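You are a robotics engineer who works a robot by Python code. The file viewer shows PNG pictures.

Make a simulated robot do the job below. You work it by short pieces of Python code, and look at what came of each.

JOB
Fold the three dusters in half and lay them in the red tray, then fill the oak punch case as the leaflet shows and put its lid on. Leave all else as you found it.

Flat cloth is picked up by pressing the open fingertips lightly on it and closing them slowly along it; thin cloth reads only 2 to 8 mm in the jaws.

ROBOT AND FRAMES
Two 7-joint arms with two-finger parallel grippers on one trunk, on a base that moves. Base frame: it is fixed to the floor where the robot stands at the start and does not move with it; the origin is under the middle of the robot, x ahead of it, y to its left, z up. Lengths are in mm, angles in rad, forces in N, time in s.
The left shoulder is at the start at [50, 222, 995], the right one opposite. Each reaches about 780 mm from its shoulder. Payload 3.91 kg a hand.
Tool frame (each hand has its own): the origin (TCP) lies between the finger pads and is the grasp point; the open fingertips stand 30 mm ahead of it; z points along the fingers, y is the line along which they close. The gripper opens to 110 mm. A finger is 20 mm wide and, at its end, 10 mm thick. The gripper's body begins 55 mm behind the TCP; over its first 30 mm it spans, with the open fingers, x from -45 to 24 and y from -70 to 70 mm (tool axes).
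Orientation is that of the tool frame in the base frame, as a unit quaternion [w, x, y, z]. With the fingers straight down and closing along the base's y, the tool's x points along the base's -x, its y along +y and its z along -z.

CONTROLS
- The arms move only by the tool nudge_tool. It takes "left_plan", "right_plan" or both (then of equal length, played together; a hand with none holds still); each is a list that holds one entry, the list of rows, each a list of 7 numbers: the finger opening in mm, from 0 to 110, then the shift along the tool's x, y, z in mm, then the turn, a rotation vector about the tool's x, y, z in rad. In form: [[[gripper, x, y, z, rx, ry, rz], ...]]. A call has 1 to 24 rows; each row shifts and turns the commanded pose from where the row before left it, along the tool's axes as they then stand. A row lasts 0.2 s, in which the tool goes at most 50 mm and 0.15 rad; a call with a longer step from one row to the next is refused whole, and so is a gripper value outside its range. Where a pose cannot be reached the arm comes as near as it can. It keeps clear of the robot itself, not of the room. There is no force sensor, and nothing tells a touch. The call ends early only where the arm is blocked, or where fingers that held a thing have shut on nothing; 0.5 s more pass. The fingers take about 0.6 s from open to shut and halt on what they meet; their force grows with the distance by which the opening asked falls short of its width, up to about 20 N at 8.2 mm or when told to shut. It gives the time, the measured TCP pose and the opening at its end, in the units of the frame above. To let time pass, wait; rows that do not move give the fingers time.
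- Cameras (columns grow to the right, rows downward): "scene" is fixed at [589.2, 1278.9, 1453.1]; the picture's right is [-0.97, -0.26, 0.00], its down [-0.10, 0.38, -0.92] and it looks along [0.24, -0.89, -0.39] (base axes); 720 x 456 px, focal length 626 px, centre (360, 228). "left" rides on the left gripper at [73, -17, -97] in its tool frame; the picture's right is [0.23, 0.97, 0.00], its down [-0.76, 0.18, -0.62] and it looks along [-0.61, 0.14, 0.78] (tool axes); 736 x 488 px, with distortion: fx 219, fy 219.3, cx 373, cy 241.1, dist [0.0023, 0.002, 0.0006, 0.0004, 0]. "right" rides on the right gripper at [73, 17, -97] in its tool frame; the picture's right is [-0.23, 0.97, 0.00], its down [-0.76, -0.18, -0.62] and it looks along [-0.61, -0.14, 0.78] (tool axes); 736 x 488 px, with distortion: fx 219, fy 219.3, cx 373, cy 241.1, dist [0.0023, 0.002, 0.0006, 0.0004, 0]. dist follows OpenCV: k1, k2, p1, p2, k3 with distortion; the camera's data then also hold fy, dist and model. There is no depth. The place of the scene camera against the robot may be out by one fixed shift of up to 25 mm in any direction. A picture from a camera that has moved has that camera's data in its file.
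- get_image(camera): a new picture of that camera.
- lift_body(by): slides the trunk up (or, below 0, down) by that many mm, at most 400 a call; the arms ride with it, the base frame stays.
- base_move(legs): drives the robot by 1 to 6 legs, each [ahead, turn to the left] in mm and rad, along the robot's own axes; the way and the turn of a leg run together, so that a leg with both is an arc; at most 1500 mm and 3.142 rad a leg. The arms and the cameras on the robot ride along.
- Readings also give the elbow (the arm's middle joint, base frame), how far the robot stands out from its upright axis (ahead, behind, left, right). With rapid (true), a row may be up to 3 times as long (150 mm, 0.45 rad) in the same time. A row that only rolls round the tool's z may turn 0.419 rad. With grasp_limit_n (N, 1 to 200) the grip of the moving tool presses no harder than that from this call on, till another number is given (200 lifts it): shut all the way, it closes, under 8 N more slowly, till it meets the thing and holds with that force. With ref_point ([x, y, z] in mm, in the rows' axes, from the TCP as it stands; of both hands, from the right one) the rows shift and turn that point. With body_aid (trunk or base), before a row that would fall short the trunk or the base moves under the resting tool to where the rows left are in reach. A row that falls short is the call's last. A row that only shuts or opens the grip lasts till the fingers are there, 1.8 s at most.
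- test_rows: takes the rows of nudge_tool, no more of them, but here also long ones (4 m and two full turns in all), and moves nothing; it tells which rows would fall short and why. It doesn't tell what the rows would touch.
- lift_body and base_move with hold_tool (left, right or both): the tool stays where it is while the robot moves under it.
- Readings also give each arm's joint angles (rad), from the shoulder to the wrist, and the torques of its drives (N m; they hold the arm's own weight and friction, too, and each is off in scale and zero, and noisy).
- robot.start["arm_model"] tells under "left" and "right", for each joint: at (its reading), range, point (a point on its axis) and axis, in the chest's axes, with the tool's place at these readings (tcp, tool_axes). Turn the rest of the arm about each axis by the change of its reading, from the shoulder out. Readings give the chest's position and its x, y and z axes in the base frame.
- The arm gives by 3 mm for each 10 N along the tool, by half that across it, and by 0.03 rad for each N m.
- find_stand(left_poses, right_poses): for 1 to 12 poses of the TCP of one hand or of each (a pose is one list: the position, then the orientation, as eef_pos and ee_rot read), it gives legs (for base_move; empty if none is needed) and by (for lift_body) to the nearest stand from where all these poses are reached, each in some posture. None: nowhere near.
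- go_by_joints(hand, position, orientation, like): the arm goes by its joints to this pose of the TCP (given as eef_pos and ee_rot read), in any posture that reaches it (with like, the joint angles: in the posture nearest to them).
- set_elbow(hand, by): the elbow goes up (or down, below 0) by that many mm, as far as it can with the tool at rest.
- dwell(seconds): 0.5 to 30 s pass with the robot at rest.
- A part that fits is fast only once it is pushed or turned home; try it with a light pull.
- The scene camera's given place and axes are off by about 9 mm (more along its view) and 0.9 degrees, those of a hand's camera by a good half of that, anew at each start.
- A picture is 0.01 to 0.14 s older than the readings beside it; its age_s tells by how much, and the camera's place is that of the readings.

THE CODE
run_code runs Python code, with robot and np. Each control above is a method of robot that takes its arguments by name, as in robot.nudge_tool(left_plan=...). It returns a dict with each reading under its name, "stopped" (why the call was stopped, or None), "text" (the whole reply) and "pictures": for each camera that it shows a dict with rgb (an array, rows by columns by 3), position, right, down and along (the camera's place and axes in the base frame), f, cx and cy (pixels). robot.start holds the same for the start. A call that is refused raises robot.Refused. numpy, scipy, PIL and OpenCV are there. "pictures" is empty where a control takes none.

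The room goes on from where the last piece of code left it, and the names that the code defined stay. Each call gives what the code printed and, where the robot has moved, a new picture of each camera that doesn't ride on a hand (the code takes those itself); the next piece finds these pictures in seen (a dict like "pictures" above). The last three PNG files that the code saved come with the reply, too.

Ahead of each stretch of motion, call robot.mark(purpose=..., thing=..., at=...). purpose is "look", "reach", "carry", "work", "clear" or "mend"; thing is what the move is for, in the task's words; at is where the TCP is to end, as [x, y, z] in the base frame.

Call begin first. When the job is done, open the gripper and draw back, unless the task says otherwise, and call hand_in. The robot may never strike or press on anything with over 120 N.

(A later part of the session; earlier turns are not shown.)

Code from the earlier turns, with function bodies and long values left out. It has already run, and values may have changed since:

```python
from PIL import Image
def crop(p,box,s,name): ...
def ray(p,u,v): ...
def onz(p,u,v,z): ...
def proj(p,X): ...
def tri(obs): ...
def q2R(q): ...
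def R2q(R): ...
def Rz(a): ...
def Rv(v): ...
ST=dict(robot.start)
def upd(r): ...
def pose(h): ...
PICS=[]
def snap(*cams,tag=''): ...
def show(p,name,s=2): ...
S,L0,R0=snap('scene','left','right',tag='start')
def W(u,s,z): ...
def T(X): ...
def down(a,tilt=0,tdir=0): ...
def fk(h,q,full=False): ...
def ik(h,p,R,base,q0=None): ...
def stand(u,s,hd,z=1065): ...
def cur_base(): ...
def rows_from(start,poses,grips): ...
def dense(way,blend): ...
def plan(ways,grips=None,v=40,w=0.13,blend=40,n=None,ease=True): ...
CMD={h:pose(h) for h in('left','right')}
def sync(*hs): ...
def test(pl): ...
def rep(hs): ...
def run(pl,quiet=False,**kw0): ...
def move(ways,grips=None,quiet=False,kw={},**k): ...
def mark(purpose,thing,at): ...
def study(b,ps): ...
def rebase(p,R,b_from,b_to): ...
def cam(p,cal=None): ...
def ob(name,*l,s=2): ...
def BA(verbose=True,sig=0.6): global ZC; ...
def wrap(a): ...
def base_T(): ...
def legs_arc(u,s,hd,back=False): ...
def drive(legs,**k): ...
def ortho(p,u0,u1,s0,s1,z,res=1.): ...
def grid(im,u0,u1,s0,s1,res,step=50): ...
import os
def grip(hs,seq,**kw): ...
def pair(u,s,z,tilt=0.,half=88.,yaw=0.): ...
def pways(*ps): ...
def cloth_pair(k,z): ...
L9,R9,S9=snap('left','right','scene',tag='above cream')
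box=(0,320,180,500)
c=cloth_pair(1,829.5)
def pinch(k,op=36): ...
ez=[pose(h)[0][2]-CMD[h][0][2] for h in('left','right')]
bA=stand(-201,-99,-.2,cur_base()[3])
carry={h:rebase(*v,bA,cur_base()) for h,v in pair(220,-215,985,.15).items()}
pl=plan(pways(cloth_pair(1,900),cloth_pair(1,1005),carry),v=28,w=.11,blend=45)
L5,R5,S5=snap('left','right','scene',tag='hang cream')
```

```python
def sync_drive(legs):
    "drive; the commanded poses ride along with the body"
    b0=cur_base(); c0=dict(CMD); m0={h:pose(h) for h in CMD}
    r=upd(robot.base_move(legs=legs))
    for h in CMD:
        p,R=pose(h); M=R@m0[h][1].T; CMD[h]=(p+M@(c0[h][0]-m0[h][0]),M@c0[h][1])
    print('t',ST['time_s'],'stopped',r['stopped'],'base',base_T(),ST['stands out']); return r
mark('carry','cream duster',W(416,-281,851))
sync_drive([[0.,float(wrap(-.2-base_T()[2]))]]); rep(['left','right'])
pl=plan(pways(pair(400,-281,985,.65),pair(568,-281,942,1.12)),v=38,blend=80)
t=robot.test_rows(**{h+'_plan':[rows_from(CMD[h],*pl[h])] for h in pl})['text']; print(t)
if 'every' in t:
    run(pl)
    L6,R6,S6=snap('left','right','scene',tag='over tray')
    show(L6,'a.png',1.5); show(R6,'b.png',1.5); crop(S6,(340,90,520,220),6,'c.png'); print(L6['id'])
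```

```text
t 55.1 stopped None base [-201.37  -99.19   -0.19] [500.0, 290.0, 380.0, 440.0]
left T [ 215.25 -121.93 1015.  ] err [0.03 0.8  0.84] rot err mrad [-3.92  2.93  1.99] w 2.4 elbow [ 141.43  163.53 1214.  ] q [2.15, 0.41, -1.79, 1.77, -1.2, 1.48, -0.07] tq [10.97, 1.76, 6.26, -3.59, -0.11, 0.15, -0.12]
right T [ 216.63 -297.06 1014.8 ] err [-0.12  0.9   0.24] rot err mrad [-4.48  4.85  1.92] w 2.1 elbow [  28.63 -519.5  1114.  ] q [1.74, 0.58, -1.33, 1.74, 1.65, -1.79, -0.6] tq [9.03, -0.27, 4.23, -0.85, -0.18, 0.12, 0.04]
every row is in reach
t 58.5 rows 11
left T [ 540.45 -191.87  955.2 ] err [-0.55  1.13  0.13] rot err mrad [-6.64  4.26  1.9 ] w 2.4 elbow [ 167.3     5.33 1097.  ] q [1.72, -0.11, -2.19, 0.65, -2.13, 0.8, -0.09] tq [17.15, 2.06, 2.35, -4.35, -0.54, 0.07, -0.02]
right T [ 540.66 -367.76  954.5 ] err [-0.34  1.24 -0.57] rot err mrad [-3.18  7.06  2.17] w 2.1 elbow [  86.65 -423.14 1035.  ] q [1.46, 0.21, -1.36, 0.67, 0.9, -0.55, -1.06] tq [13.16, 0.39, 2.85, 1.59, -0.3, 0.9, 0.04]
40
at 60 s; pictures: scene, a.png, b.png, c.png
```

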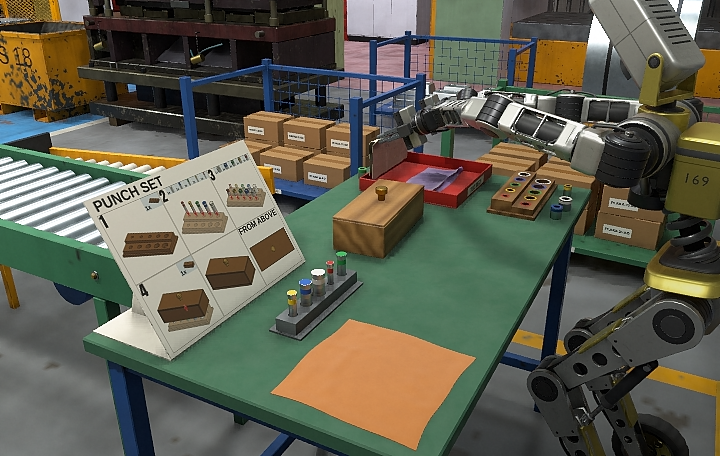

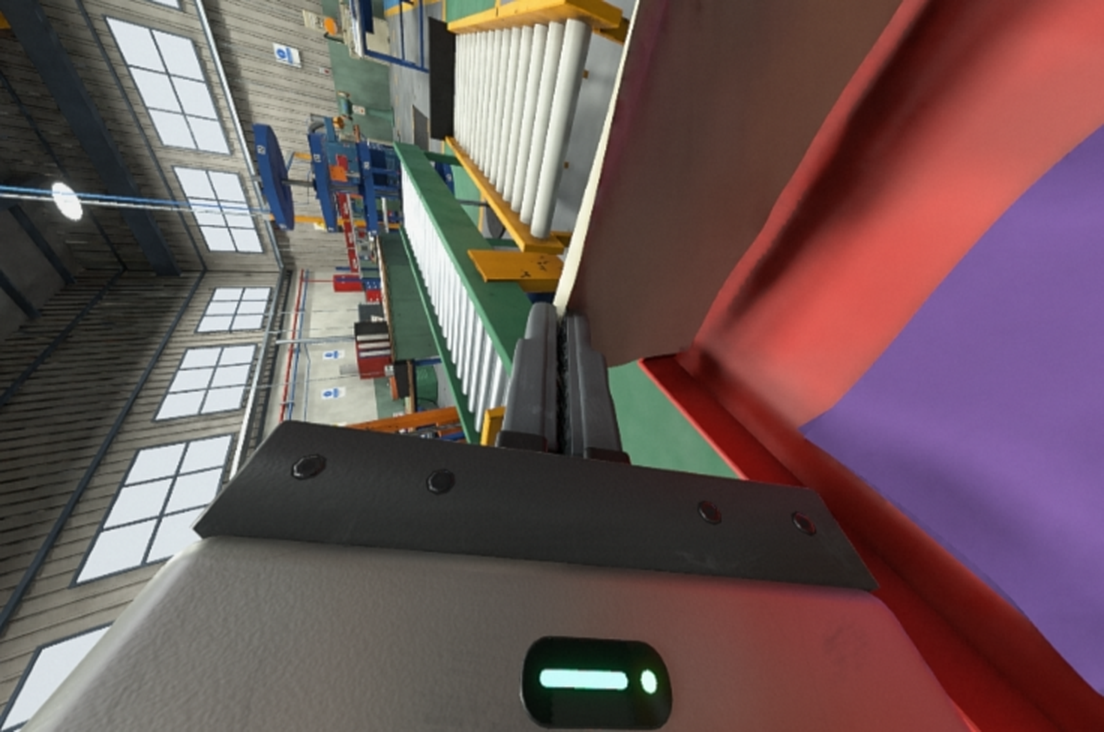

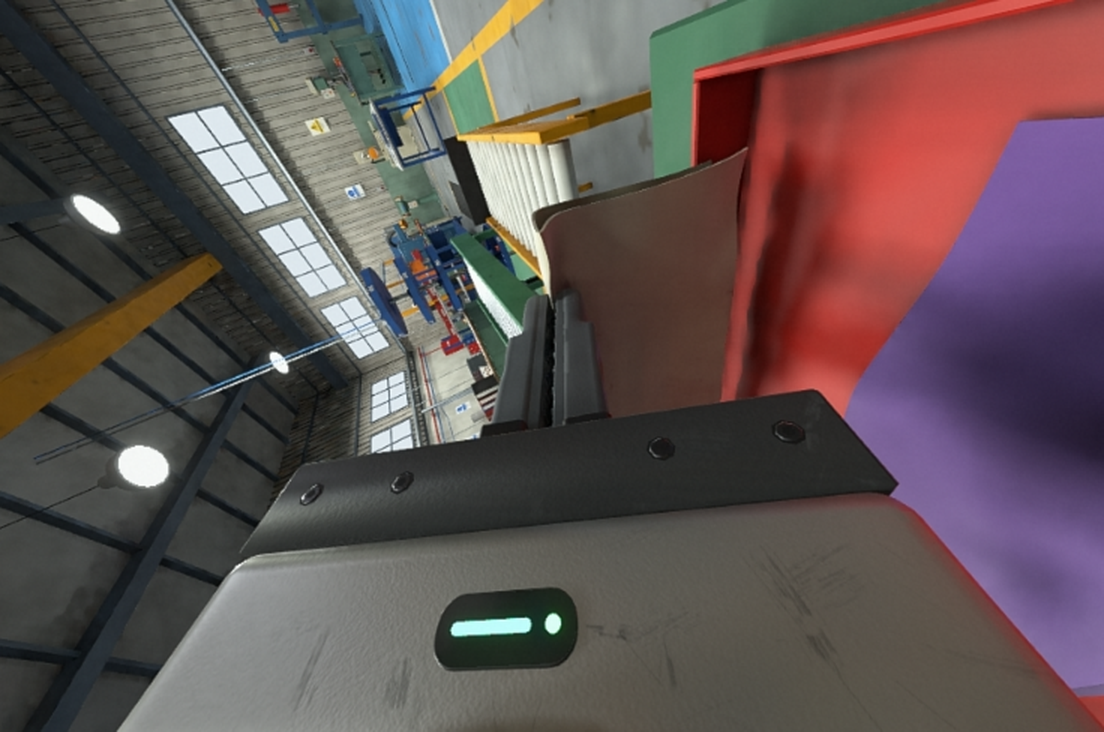

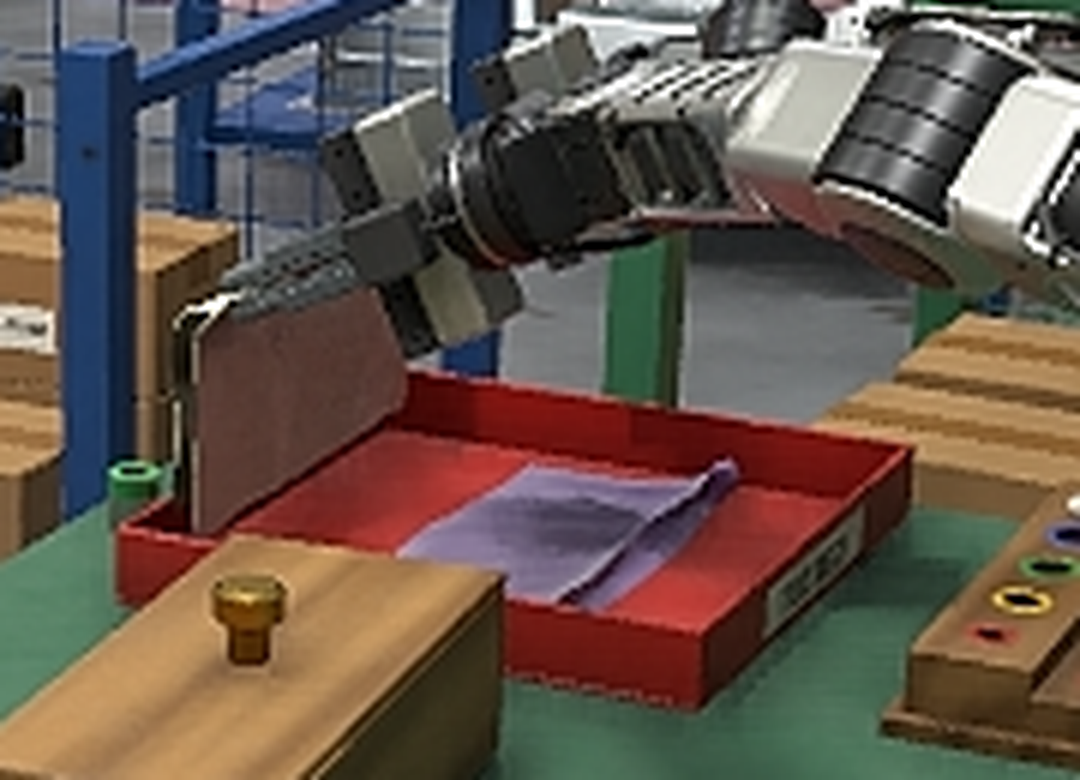

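```python
mark('carry','cream duster',W(418,-281,851))
move(pways(pair(545,-281,921,1.05),pair(485,-281,860,.85),pair(437,-281,828,.7)),v=22,w=.07,blend=30)
L7,R7,S7=snap('left','right','scene',tag='laid')
show(R7,'a.png',1.5)
ok=min(ST['left_gripper_width'],ST['right_gripper_width'])>1
bB=stand(-202,-99,.6,cur_base()[3])
rd={h:rebase(*v,bB,cur_base()) for h,v in cloth_pair(1,995).items()}
p1=plan(pways(pair(414,-281,856,.7),pair(385,-265,925,.45),rd),{'left':[20,36,36],'right':[20,36,36]},v=40,blend=30)
for h in p1: p1[h]=([CMD[h]]*1+p1[h][0],[20]+p1[h][1])
test(p1)
mark('clear','cream duster',(rd['left'][0]+rd['right'][0])/2)
run(p1)
L8,R8,S8=snap('left','right','scene',tag='released')
crop(R8,(0,20,380,300),3.5,'b.png'); crop(S8,(340,90,520,220),6,'c.png'); print(L8['id'])
```

```text
t 62.5 rows 9
left T [ 417.15 -192.63  851.7 ] err [-0.53  0.37  0.75] rot err mrad [-0.67  0.34 -0.94] w 2.4 elbow [ 178.31   48.72 1106.  ] q [1.74, 0.04, -2.12, 1.17, -1.95, 1.02, -0.0] tq [14.92, 1.46, 5.26, -4.05, -0.35, 0.22, -0.13]
right T [ 417.5 -368.7  851.1] err [-0.17  0.3   0.15] rot err mrad [-5.61  5.36  1.57] w 2.1 elbow [  40.34 -502.66 1011.  ] q [1.36, 0.51, -1.45, 1.26, 0.96, -0.96, -0.87] tq [10.83, 0.26, 4.41, 1.05, -0.32, 0.35, 0.02]
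every row is in reach
t 65.8 rows 13
left T [426.44  11.29 994.6 ] err [-0.52  1.12 -0.4 ] rot err mrad [-4.94  2.76  3.41] w 35.7 elbow [ 174.83  146.17 1144.  ] q [1.87, 0.37, -1.8, 0.75, -1.29, 1.69, -1.82] tq [15.74, 1.35, 4.1, -2.57, 0.06, 0.11, -0.02]
right T [ 298.47 -109.85  993.7 ] err [-1.11  1.48 -1.3 ] rot err mrad [-9.33  3.6   1.48] w 36.0 elbow [  99.81 -303.69 1109.  ] q [1.71, -0.2, -1.31, 0.83, 1.51, -1.84, 0.08] tq [9.75, 1.79, 3.12, 0.8, 0.02, -0.05, 0.0]
46
at 66 s; pictures: scene, a.png, b.png, c.png
```

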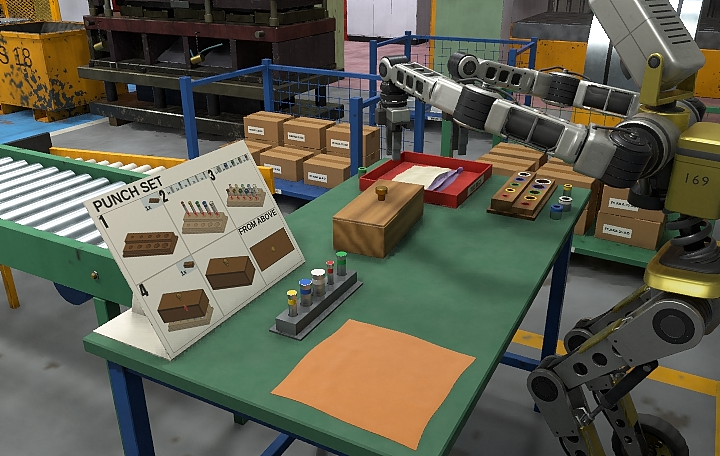

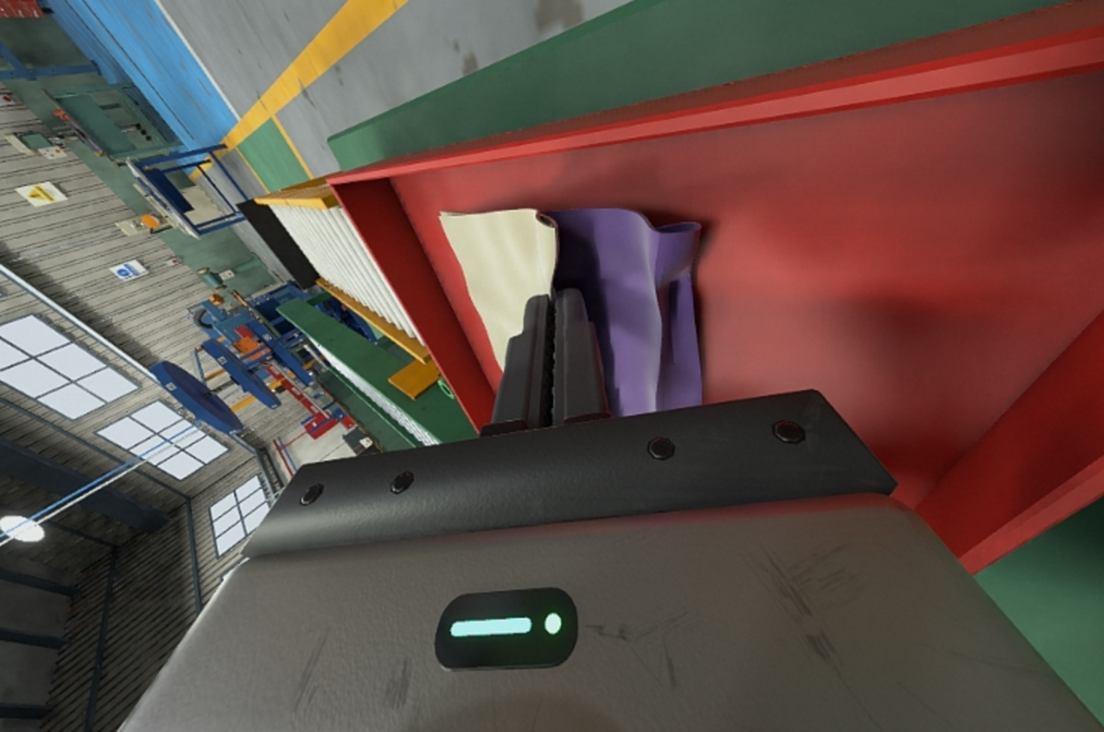

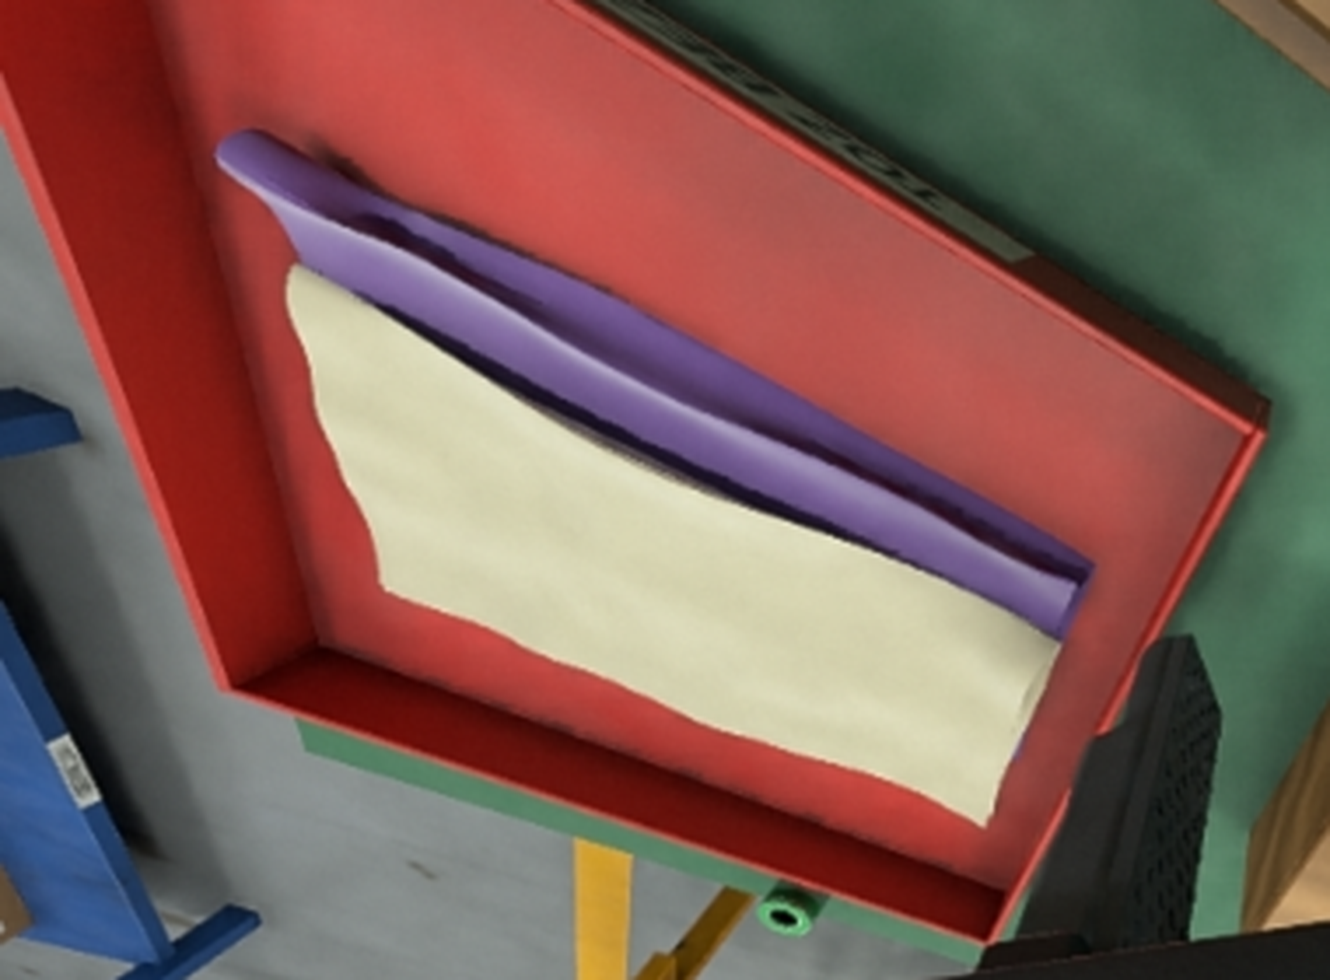

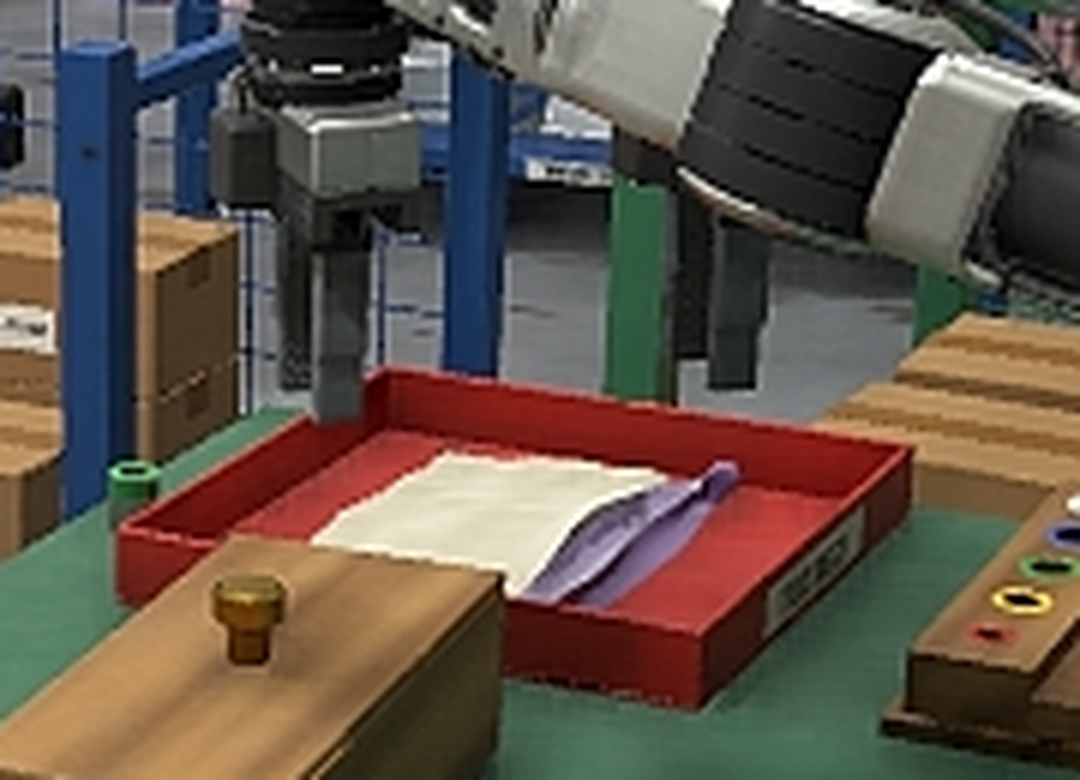

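```python
def legs_tdt(u,s,hd,back=False):
    b=base_T(); d=np.array([u,s])-b[:2]; ch=np.arctan2(d[1],d[0])
    if back: ch=wrap(ch+np.pi)
    return [[0.,float(wrap(ch-b[2]))],[float(np.linalg.norm(d)*(-1 if back else 1)),0.],[0.,float(wrap(hd-ch))]]
mark('reach','orange duster',W(161,626,830))
lg=legs_tdt(-203,193,.6); print(lg)
sync_drive(lg); rep(['left','right'])
L9,R9,S9=snap('left','right','scene',tag='above orange')
box=(0,320,470,790)
Image.fromarray(np.hstack([grid(ortho(p,*box,802,.6),*box,.6) for p in(L9,R9)])).save('a.png'); show(L9,'b.png',1.5); show(R9,'c.png',1.5); print(L9['id'])
c=cloth_pair(2,829.5); test(plan(pways(c),{'left':36,'right':36}))
```

```text
[[0.0, 1.7654272569623508], [291.99397904270324, 0.0], [0.0, -0.9762514612938733]]
t 74.8 stopped None base [-202.62  190.84    0.6 ] [660.0, 290.0, 380.0, 290.0]
left T [161.14 714.   995.  ] err [-1.16  0.42 -0.4 ] rot err mrad [-5.43 -1.57  3.41] w 35.7 elbow [-112.52  630.55 1144.  ] q [1.87, 0.37, -1.8, 0.75, -1.29, 1.7, -1.82] tq [15.69, 0.39, 4.39, -2.72, 0.06, 0.12, -0.15]
right T [157.84 537.35 993.3 ] err [-1.83  0.25 -1.3 ] rot err mrad [-9.12 -4.1   1.5 ] w 36.0 elbow [ 155.52  259.64 1109.  ] q [1.71, -0.2, -1.3, 0.83, 1.5, -1.84, 0.08] tq [10.41, 0.29, 3.05, 0.22, -0.05, -0.06, 0.05]
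49
every row is in reach
at 75 s; pictures: scene, a.png, b.png, c.png
```

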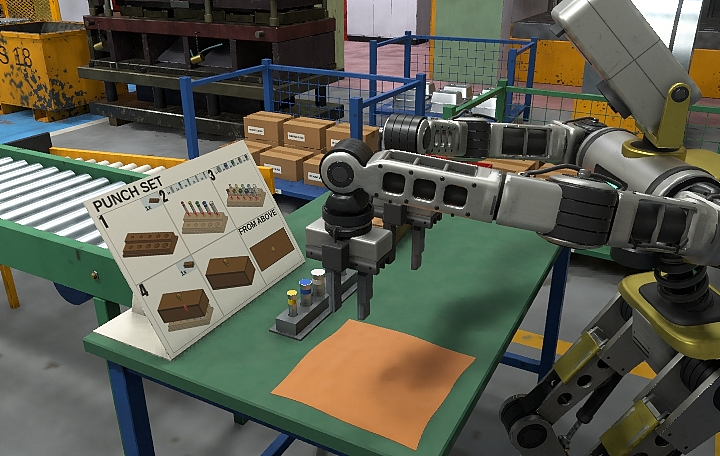

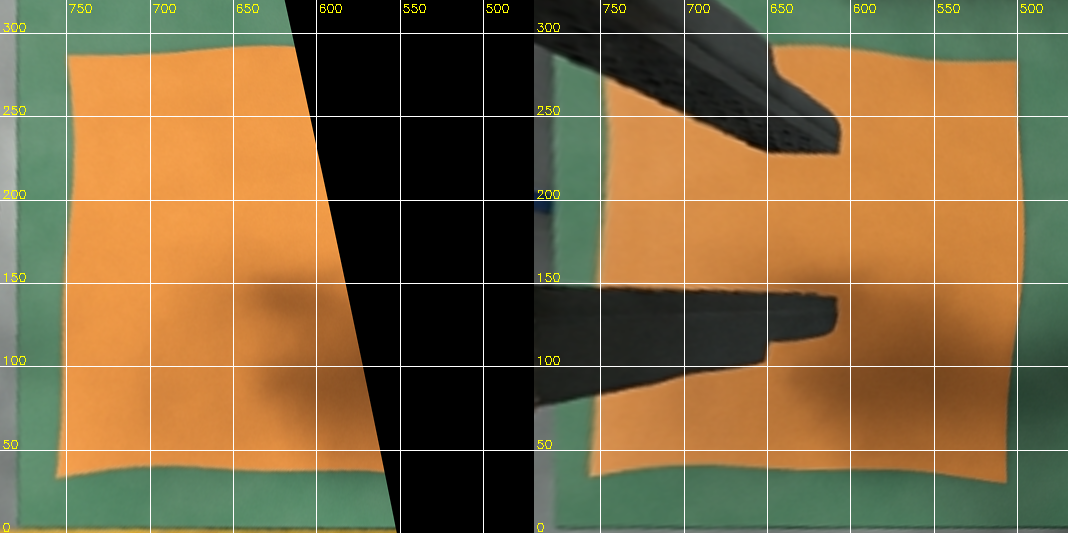

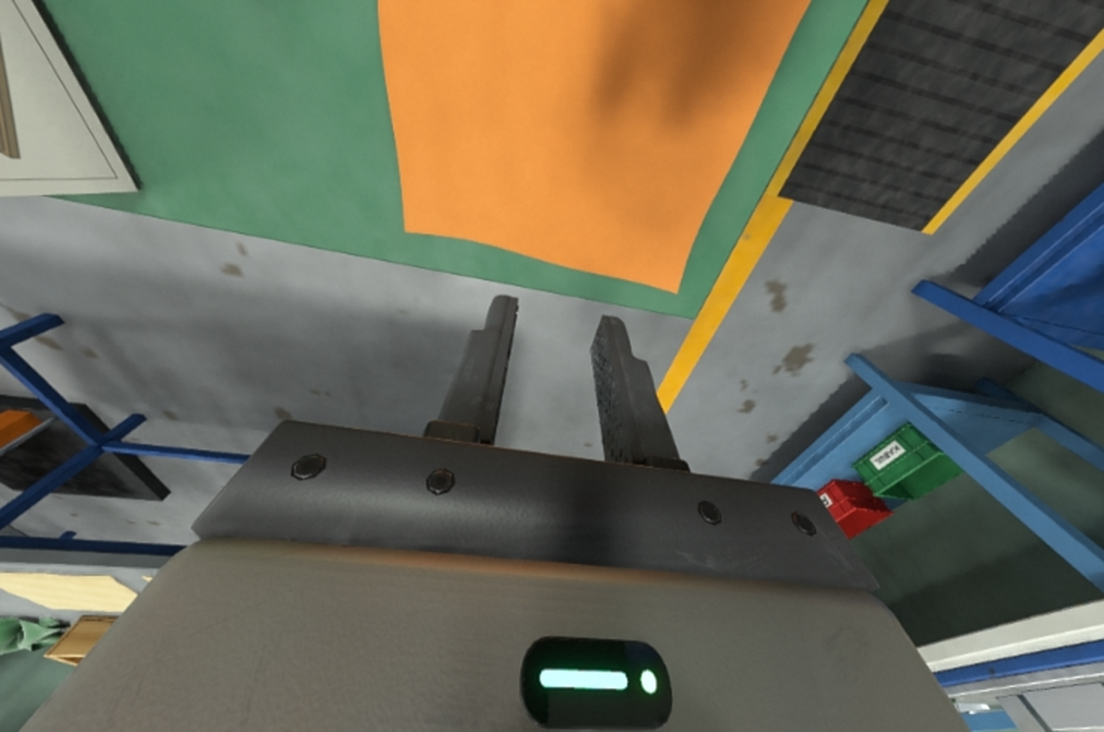

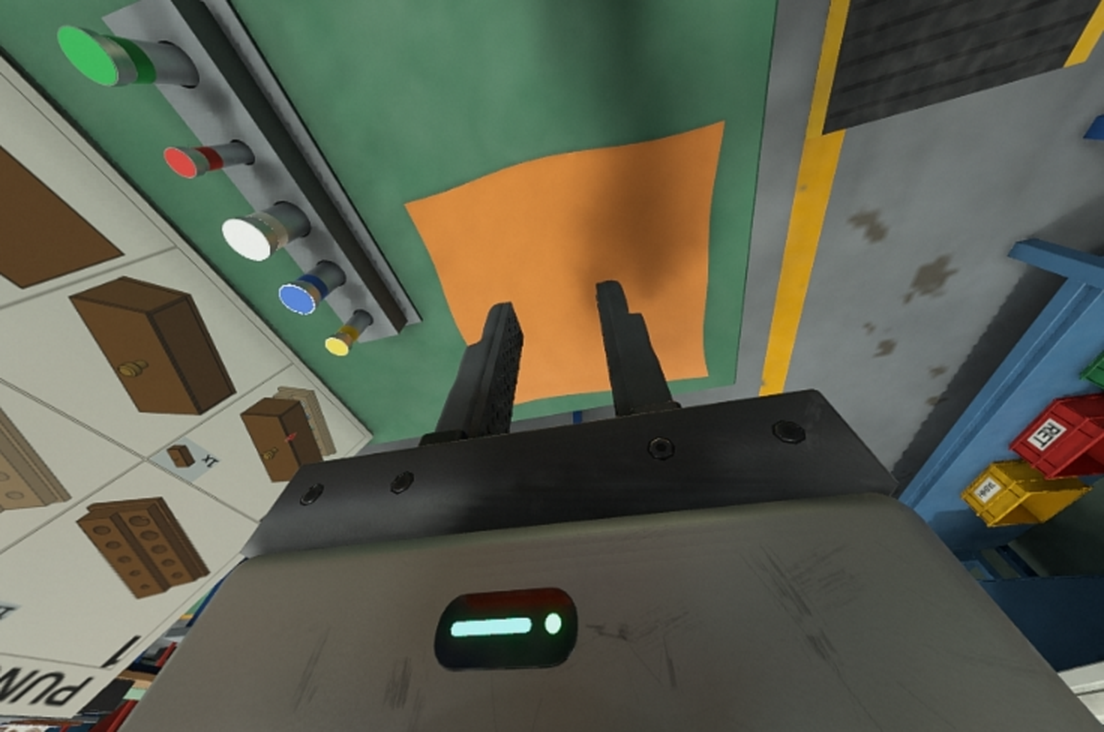

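```python
pinch(2)
ez=[pose(h)[0][2]-CMD[h][0][2] for h in('left','right')]; print(ez)
snap('left','right',tag='press orange')
if min(ez)>0.8:
    mark('work','orange duster',W(161,626,830))
    grip(['left','right'],[29,22,14,0])
    L4,R4=snap('left','right',tag='pinch orange')
    show(L4,'a.png',1.5); show(R4,'b.png',1.5)
```

```text
t 76.5 rows 7
left T [161.72 713.2  831.5 ] err [-1.28 -0.8   2.  ] rot err mrad [-4.38 -0.91  3.81] w 35.7 elbow [-114.91  646.4  1066.9 ] q [1.6, 0.42, -1.84, 0.87, -1.38, 1.4, -1.76] tq [13.56, 0.62, 4.3, -2.2, 0.03, 0.07, -0.15]
right T [158.36 536.85 831.4 ] err [-1.14 -1.15  1.9 ] rot err mrad [-3.14 -2.48  3.81] w 36.0 elbow [ 166.85  249.81 1021.  ] q [1.42, -0.14, -1.46, 0.94, 1.37, -1.59, 0.12] tq [8.24, -1.62, 2.4, 0.5, 0.0, -0.18, 0.01]
[np.float64(2.0), np.float64(1.8999999999999773)]
t 78.7 None
left T [161.75 713.1  831.4 ] err [-1.25 -0.9   1.9 ] rot err mrad [-4.71 -3.72  3.81] w 2.1 elbow [-114.91  646.4  1066.9 ] q [1.6, 0.42, -1.84, 0.87, -1.38, 1.39, -1.76] tq [13.94, 1.24, 4.02, -2.35, 0.05, -0.2, -0.14]
right T [157.62 537.4  831.4 ] err [-1.88 -0.6   1.9 ] rot err mrad [-6.27 -4.96  3.81] w 2.1 elbow [ 166.64  250.78 1021.  ] q [1.42, -0.15, -1.46, 0.93, 1.36, -1.59, 0.12] tq [8.68, -0.37, 2.14, 0.52, -0.31, -0.07, 0.06]
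at 79 s; pictures: scene, a.png, b.png
```

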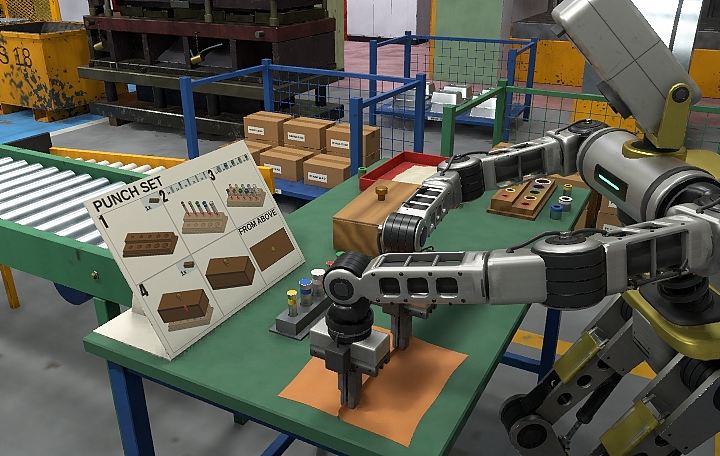

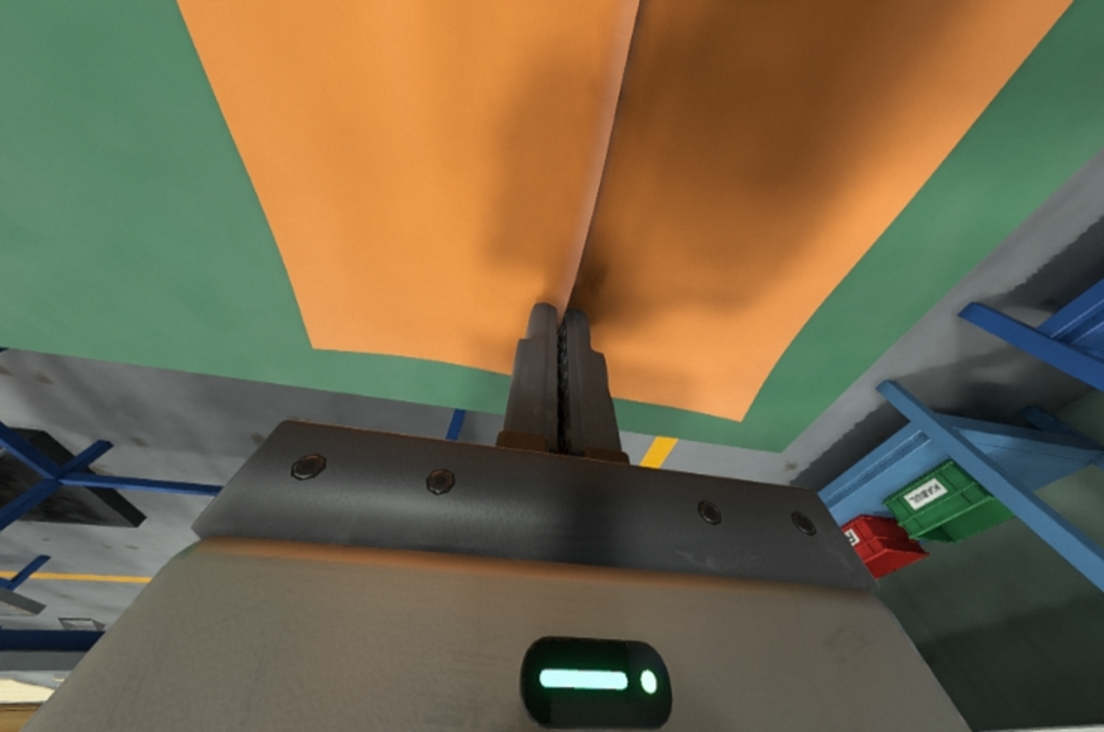

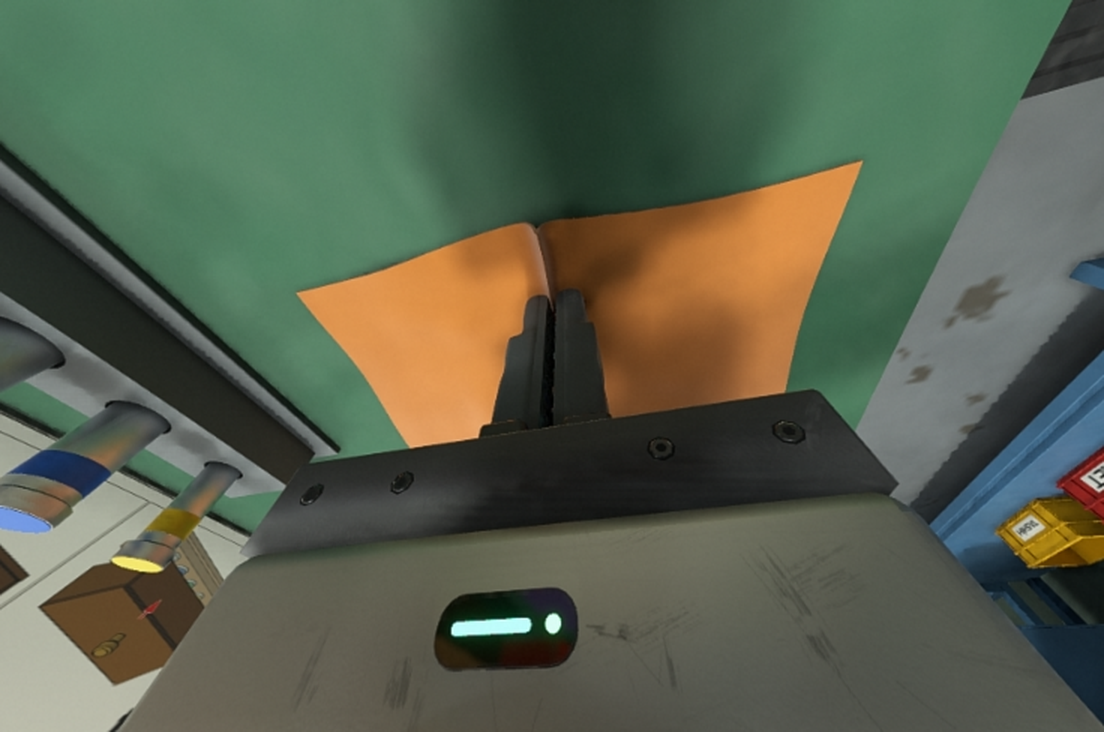

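```python
bA=stand(-201,-99,-.2,cur_base()[3])
carry={h:rebase(*v,bA,cur_base()) for h,v in pair(220,-215,985,.15).items()}
pl=plan(pways(cloth_pair(2,900),cloth_pair(2,1005),carry),v=28,w=.11,blend=45); test(pl)
mark('work','orange duster',(carry['left'][0]+carry['right'][0])/2)
run(pl)
L5,R5,S5=snap('left','right','scene',tag='hang orange')
show(L5,'a.png',1.5); show(R5,'b.png',1.5); print(L5['id'])
```

```text
every row is in reach
t 82.6 rows 17
left T [ 106.18  469.87 1016.3 ] err [-1.03  0.58  1.64] rot err mrad [-7.69  2.74 -0.48] w 2.1 elbow [-146.53  622.2  1210.  ] q [2.13, 0.41, -1.76, 1.77, -1.21, 1.5, -0.07] tq [10.9, 2.15, 6.28, -3.97, -0.13, 0.11, -0.14]
right T [ 230.83  347.45 1015.8 ] err [-2.52  0.9   1.14] rot err mrad [-11.38  -4.15  -2.76] w 2.1 elbow [ 255.79   55.16 1124.  ] q [1.79, 0.58, -1.39, 1.74, 1.68, -1.76, -0.59] tq [8.59, -0.5, 4.03, -0.89, -0.2, 0.0, 0.06]
56
at 84 s; pictures: scene, a.png, b.png
```

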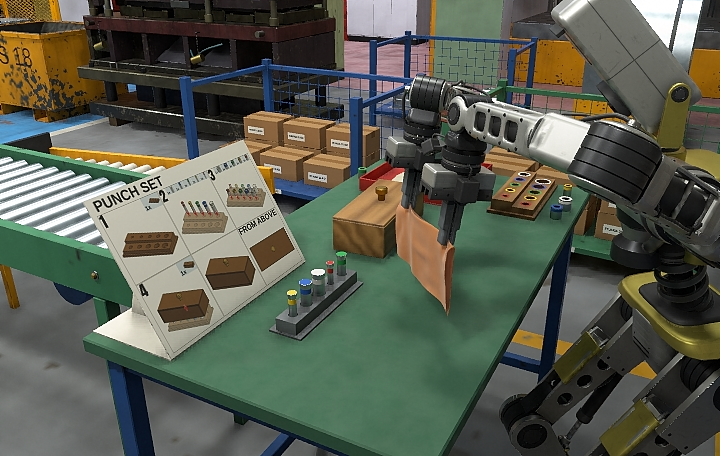

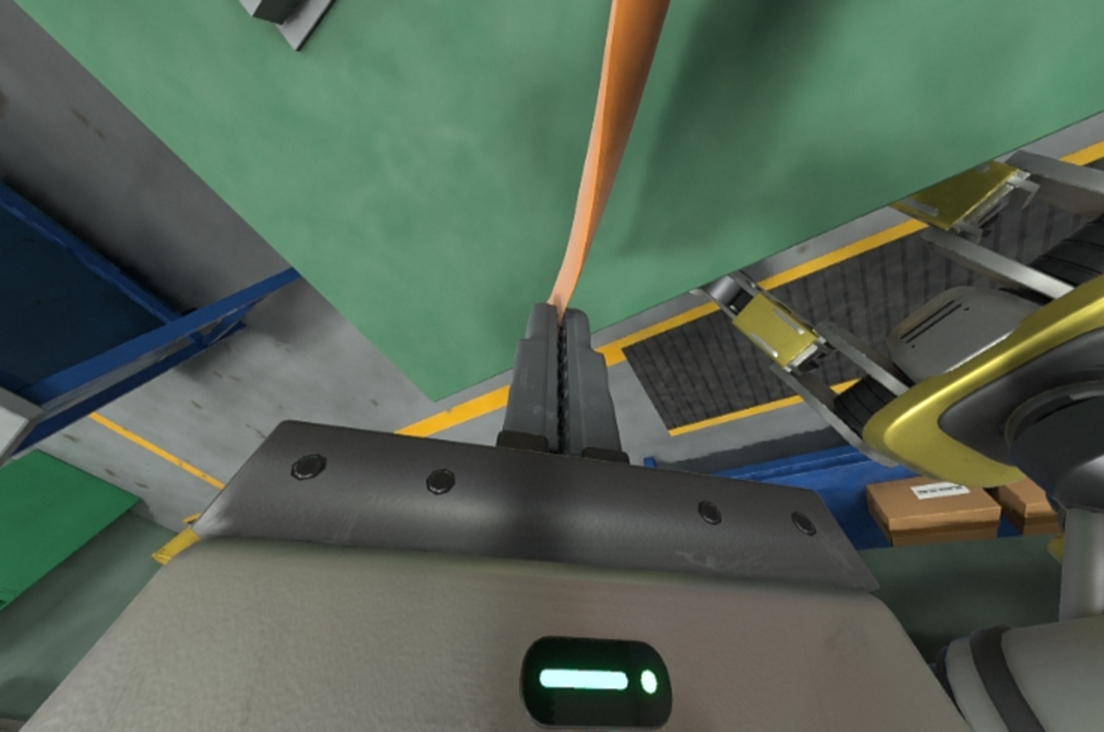

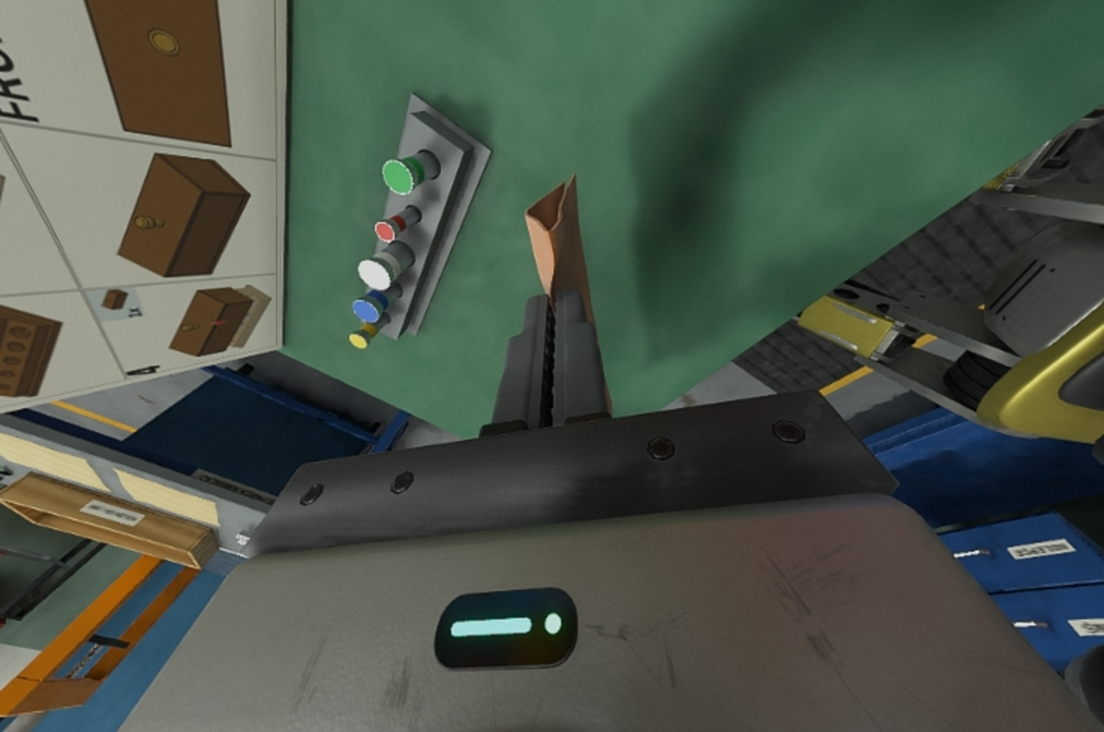

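```python
for p in PICS: 
    if p['id']>20: print(p['id'],p['cam'],p['tag'],end='; ')
ims=[np.array(crop(PICS[i],b,8,'x.png')) for i,b in[(27,(270,250,360,310)),(46,(270,250,360,310)),(24,(240,250,330,310)),(43,(240,250,330,310))]]
os.remove('x.png')
Image.fromarray(np.vstack([np.hstack(ims[:2]),np.hstack(ims[2:])])).save('a.png')
show(PICS[46],'b.png',1.5)
```

```text
21 left over tray; 22 right over tray; 23 scene over tray; 24 left laid; 25 right laid; 26 scene laid; 27 left released; 28 right released; 29 scene released; 30 left above cream; 31 right above cream; 32 scene above cream; 33 left press cream; 34 right press cream; 35 left pinch cream; 36 right pinch cream; 37 left hang cream; 38 right hang cream; 39 scene hang cream; 40 left over tray; 41 right over tray; 42 scene over tray; 43 left laid; 44 right laid; 45 scene laid; 46 left released; 47 right released; 48 scene released; 49 left above orange; 50 right above orange; 51 scene above orange; 52 left press orange; 53 right press orange; 54 left pinch orange; 55 right pinch orange; 56 left hang orange; 57 right hang orange; 58 scene hang orange;
at 84 s; pictures: a.png, b.png
```

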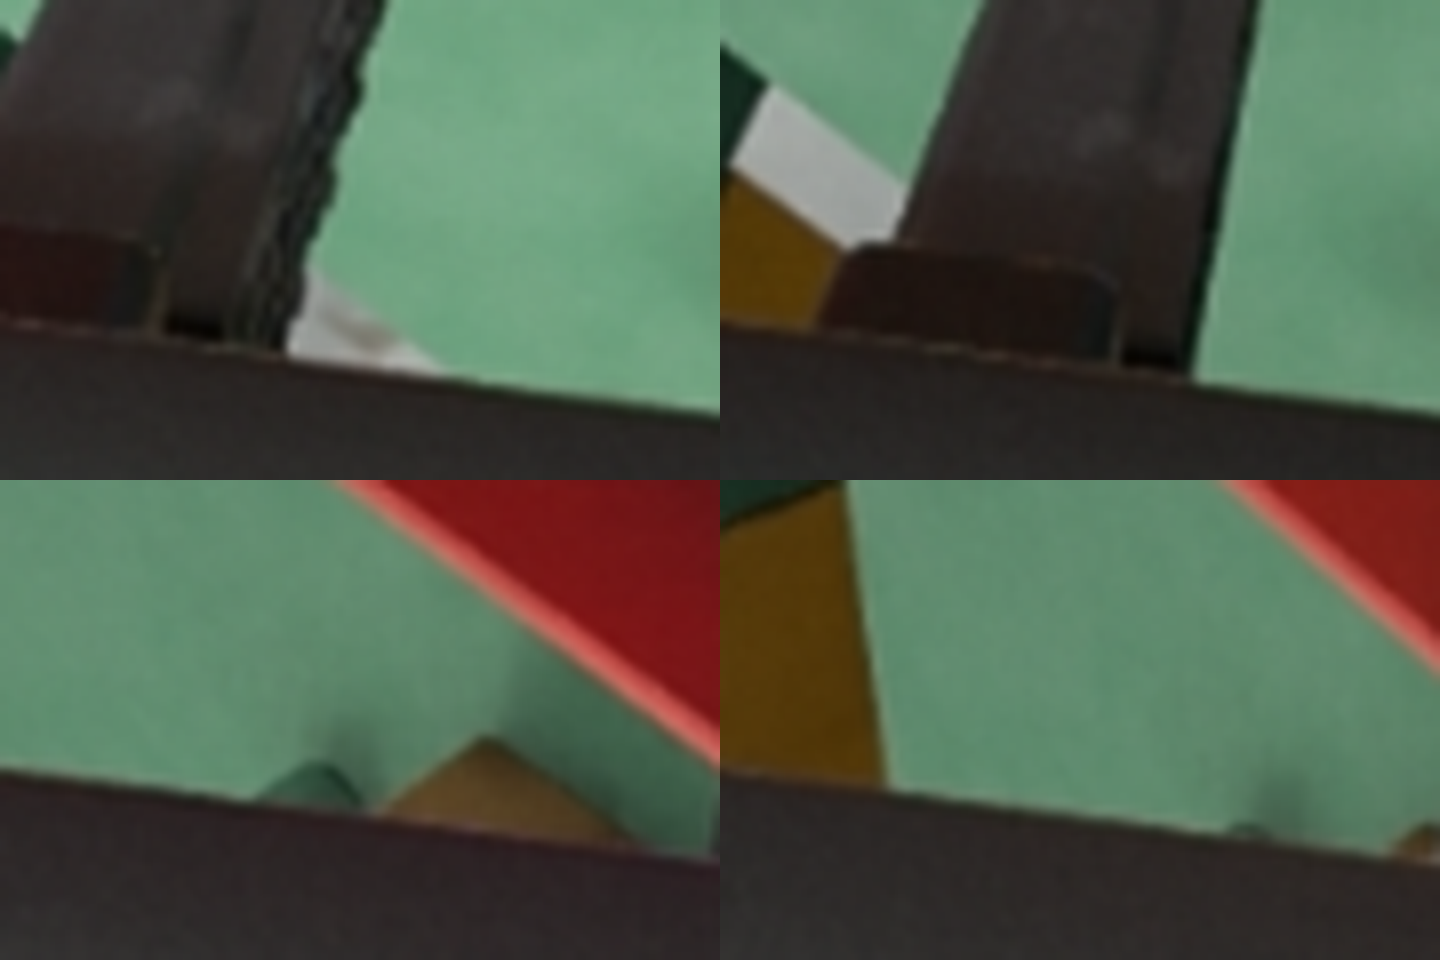

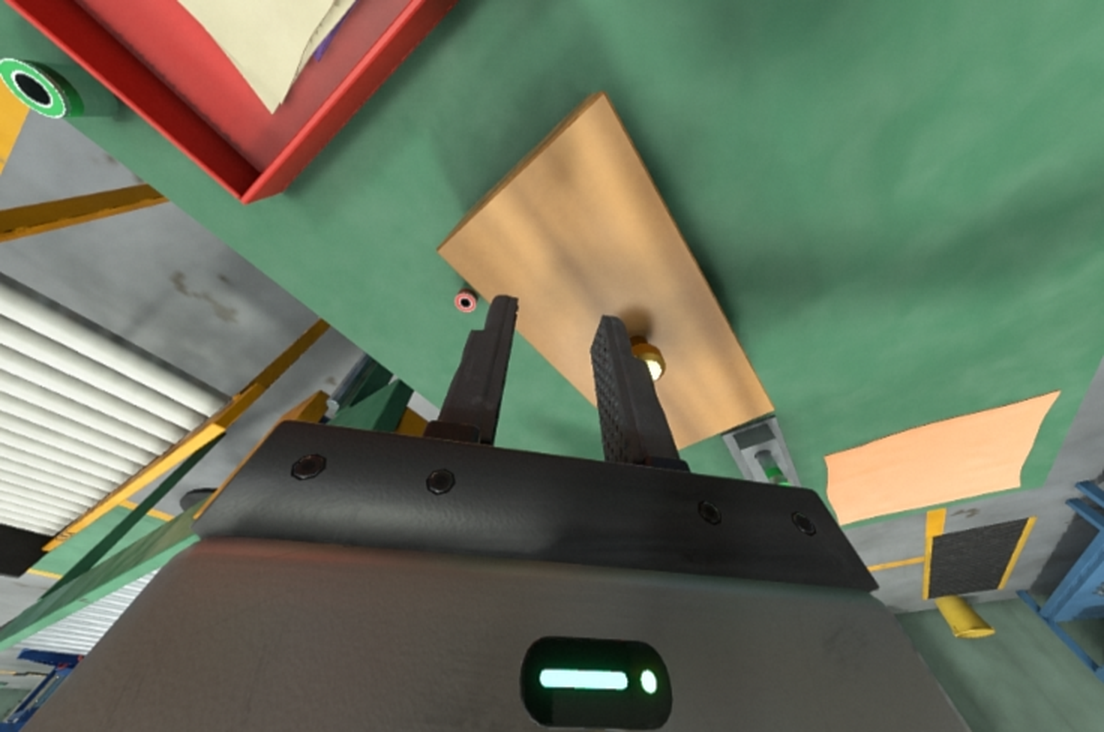

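```python
print('red die',T(onz(cam(PICS[46]),465/1.5,302/1.5,831)), 'green',tri([(cam(PICS[46]),33/1.5,88/1.5),(cam(PICS[24]),233/1.5,99/1.5),(cam(S),330+386/12,130+462/12)]))
Q0={'left':[1.8,.4,-1.9,1.,-1.5,1.4,-1.],'right':[1.5,.3,-1.4,1.,1.2,-1.2,-1.]}
for sb,hd in[(20,-.35),(0,-.33)]:
    b=stand(-202,sb,hd); print('lay',sb,hd)
    study(b,[(h,*pair(*x)[h]) for x in[(480,-281,948,.9),(398,-281,865,.6),(348,-281,824,.4)] for h in('left','right')])
for sb,hd in[(20,-.8),(20,-1.),(20,-1.2),(0,-1.0)]:
    b=stand(-202,sb,hd); print('punch',sb,hd)
    study(b,[('left',W(*x),down(-np.pi/2)) for x in[(357,576,885),(357,576,990),(181,-381,970),(181,-381,880),(260,100,990),(530,30,835)]])
```

```text
red die [527.65  16.85 831.  ] green (array([1088.07, -477.97,  834.89]), [0.5, 0.9, 1.4])
lay 20 -0.35
   left [ 457. -193.  967.] err 0.0 [ 1.78 -0.13 -2.02  0.75 -1.97  1.14 -0.15] [ 172.   60. 1119.]
   right [ 457. -369.  967.] err 0.0 [ 1.51  0.28 -1.29  0.71  1.27 -0.8  -1.5 ] [  21. -365. 1053.]
   left [ 381. -193.  890.] err 0.0 [ 1.73 -0.07 -1.95  0.97 -1.83  1.24 -0.09] [ 184.   75. 1103.]
   right [ 381. -369.  890.] err 0.0 [ 1.44  0.45 -1.36  1.02  1.26 -1.05 -1.34] [ -12. -406. 1032.]
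   left [ 336. -193.  852.] err 0.0 [ 1.68 -0.05 -1.92  1.02 -1.69  1.27 -0.09] [ 187.   78. 1090.]
   right [ 336. -369.  852.] err 0.0 [ 1.41  0.5  -1.4   1.09  1.31 -1.2  -1.32] [ -23. -415. 1025.]
lay 0 -0.33
   left [ 457. -193.  967.] err 0.0 [ 1.8  -0.07 -1.99  0.85 -2.01  1.15 -0.12] [ 179.   62. 1123.]
   right [ 457. -369.  967.] err 0.0 [ 1.51  0.32 -1.32  0.82  1.21 -0.81 -1.37] [  22. -391. 1052.]
   left [ 381. -193.  890.] err 0.0 [ 1.73 -0.02 -1.94  1.05 -1.86  1.25 -0.07] [ 188.   76. 1106.]
   right [ 381. -369.  890.] err 0.0 [ 1.44  0.48 -1.38  1.1   1.23 -1.06 -1.26] [  -9. -427. 1032.]
   left [ 336. -193.  852.] err 0.0 [ 1.69 -0.01 -1.92  1.1  -1.71  1.27 -0.07] [ 191.   79. 1093.]
   right [ 336. -369.  852.] err 0.0 [ 1.41  0.52 -1.41  1.17  1.29 -1.21 -1.25] [ -19. -436. 1025.]
punch 20 -0.8
   left [357. 576. 885.] err 0.0 [ 1.53  1.98 -1.53  0.63 -1.57  1.59 -2.13] [ 123.  407. 1070.]
   left [357. 576. 990.] err 0.0 [ 1.    1.94 -1.    0.43 -1.52  1.76 -2.22] [ 145.  388. 1124.]
   left [ 181. -381.  970.] err 0.0 [ 1.84 -0.07 -1.78  0.73 -1.22  1.62  0.01] [ 164.  -94. 1139.]
   left [ 181. -381.  880.] err 0.0 [ 1.69 -0.04 -1.84  0.82 -1.29  1.46  0.05] [ 176.  -94. 1096.]
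   left [260. 100. 990.] err 0.0 [ 1.98  1.68 -1.5   2.23 -1.3   1.98 -0.17] [ 197.  355. 1061.]
   left [530.  30. 835.] err 0.0 [ 1.66  1.   -1.93  0.85 -1.34  1.39 -0.95] [ 288.  179. 1073.]
punch 20 -1.0
   left [357. 576. 885.] err 1.9 [ 1.5   2.01 -1.71  0.14 -1.36  1.57 -2.45] [ 186.  340. 1070.]
   left [357. 576. 990.] err 10.0 [ 1.12  2.06 -1.33  0.14 -1.38  1.72 -2.45] [ 183.  335. 1123.]
   left [ 181. -381.  970.] err 0.0 [ 1.92  0.3  -1.87  1.12 -1.19  1.55  0.2 ] [ 219.  -95. 1159.]
   left [ 181. -381.  880.] err 0.0 [ 1.77  0.32 -1.91  1.19 -1.29  1.39  0.24] [ 229. -100. 1116.]
   left [260. 100. 990.] err 0.0 [ 1.68  2.06 -1.15  2.31 -1.25  1.98 -0.26] [ 174.  348. 1060.]
   left [530.  30. 835.] err 0.0 [ 1.76  1.38 -1.97  1.07 -1.43  1.4  -0.9 ] [ 295.  191. 1071.]
punch 20 -1.2
   left [357. 576. 885.] err 23.8 [ 1.49  2.26 -2.09  0.14 -0.99  1.47 -2.51] [ 184.  305. 1070.]
   left [357. 576. 990.] err 31.5 [ 1.28  2.29 -1.4   0.14 -1.5   1.65 -2.5 ] [ 181.  301. 1121.]
   left [ 181. -381.  970.] err 0.0 [ 2.01  0.63 -1.95  1.41 -1.2   1.53  0.33] [ 256. -102. 1166.]
   left [ 181. -381.  880.] err 0.0 [ 1.85  0.65 -1.98  1.46 -1.32  1.36  0.37] [ 265. -110. 1125.]
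   left [260. 100. 990.] err 0.0 [ 1.64  2.45 -1.09  2.33 -1.23  1.98 -0.43] [ 135.  331. 1060.]
   left [530.  30. 835.] err 0.0 [ 1.75  1.73 -1.85  1.18 -1.56  1.47 -0.92] [ 290.  187. 1054.]
punch 0 -1.0
   left [357. 576. 885.] err 13.7 [ 1.49  2.03 -1.77  0.14 -1.3   1.52 -2.47] [ 182.  323. 1070.]
   left [357. 576. 990.] err 21.6 [ 1.18  2.06 -1.08  0.14 -1.69  1.7  -2.47] [ 179.  319. 1122.]
   left [ 181. -381.  970.] err 0.0 [ 1.95  0.37 -1.89  1.25 -1.18  1.52  0.24] [ 232.  -97. 1166.]
   left [ 181. -381.  880.] err 0.0 [ 1.8   0.39 -1.93  1.31 -1.29  1.37  0.28] [ 242. -104. 1122.]
   left [260. 100. 990.] err 0.0 [ 1.66  2.14 -1.14  2.31 -1.25  1.98 -0.34] [ 154.  340. 1060.]
   left [530.  30. 835.] err 0.0 [ 1.77  1.43 -1.97  1.09 -1.45  1.41 -0.93] [ 290.  185. 1069.]
at 84 s; pictures: none, as the robot has not moved
```

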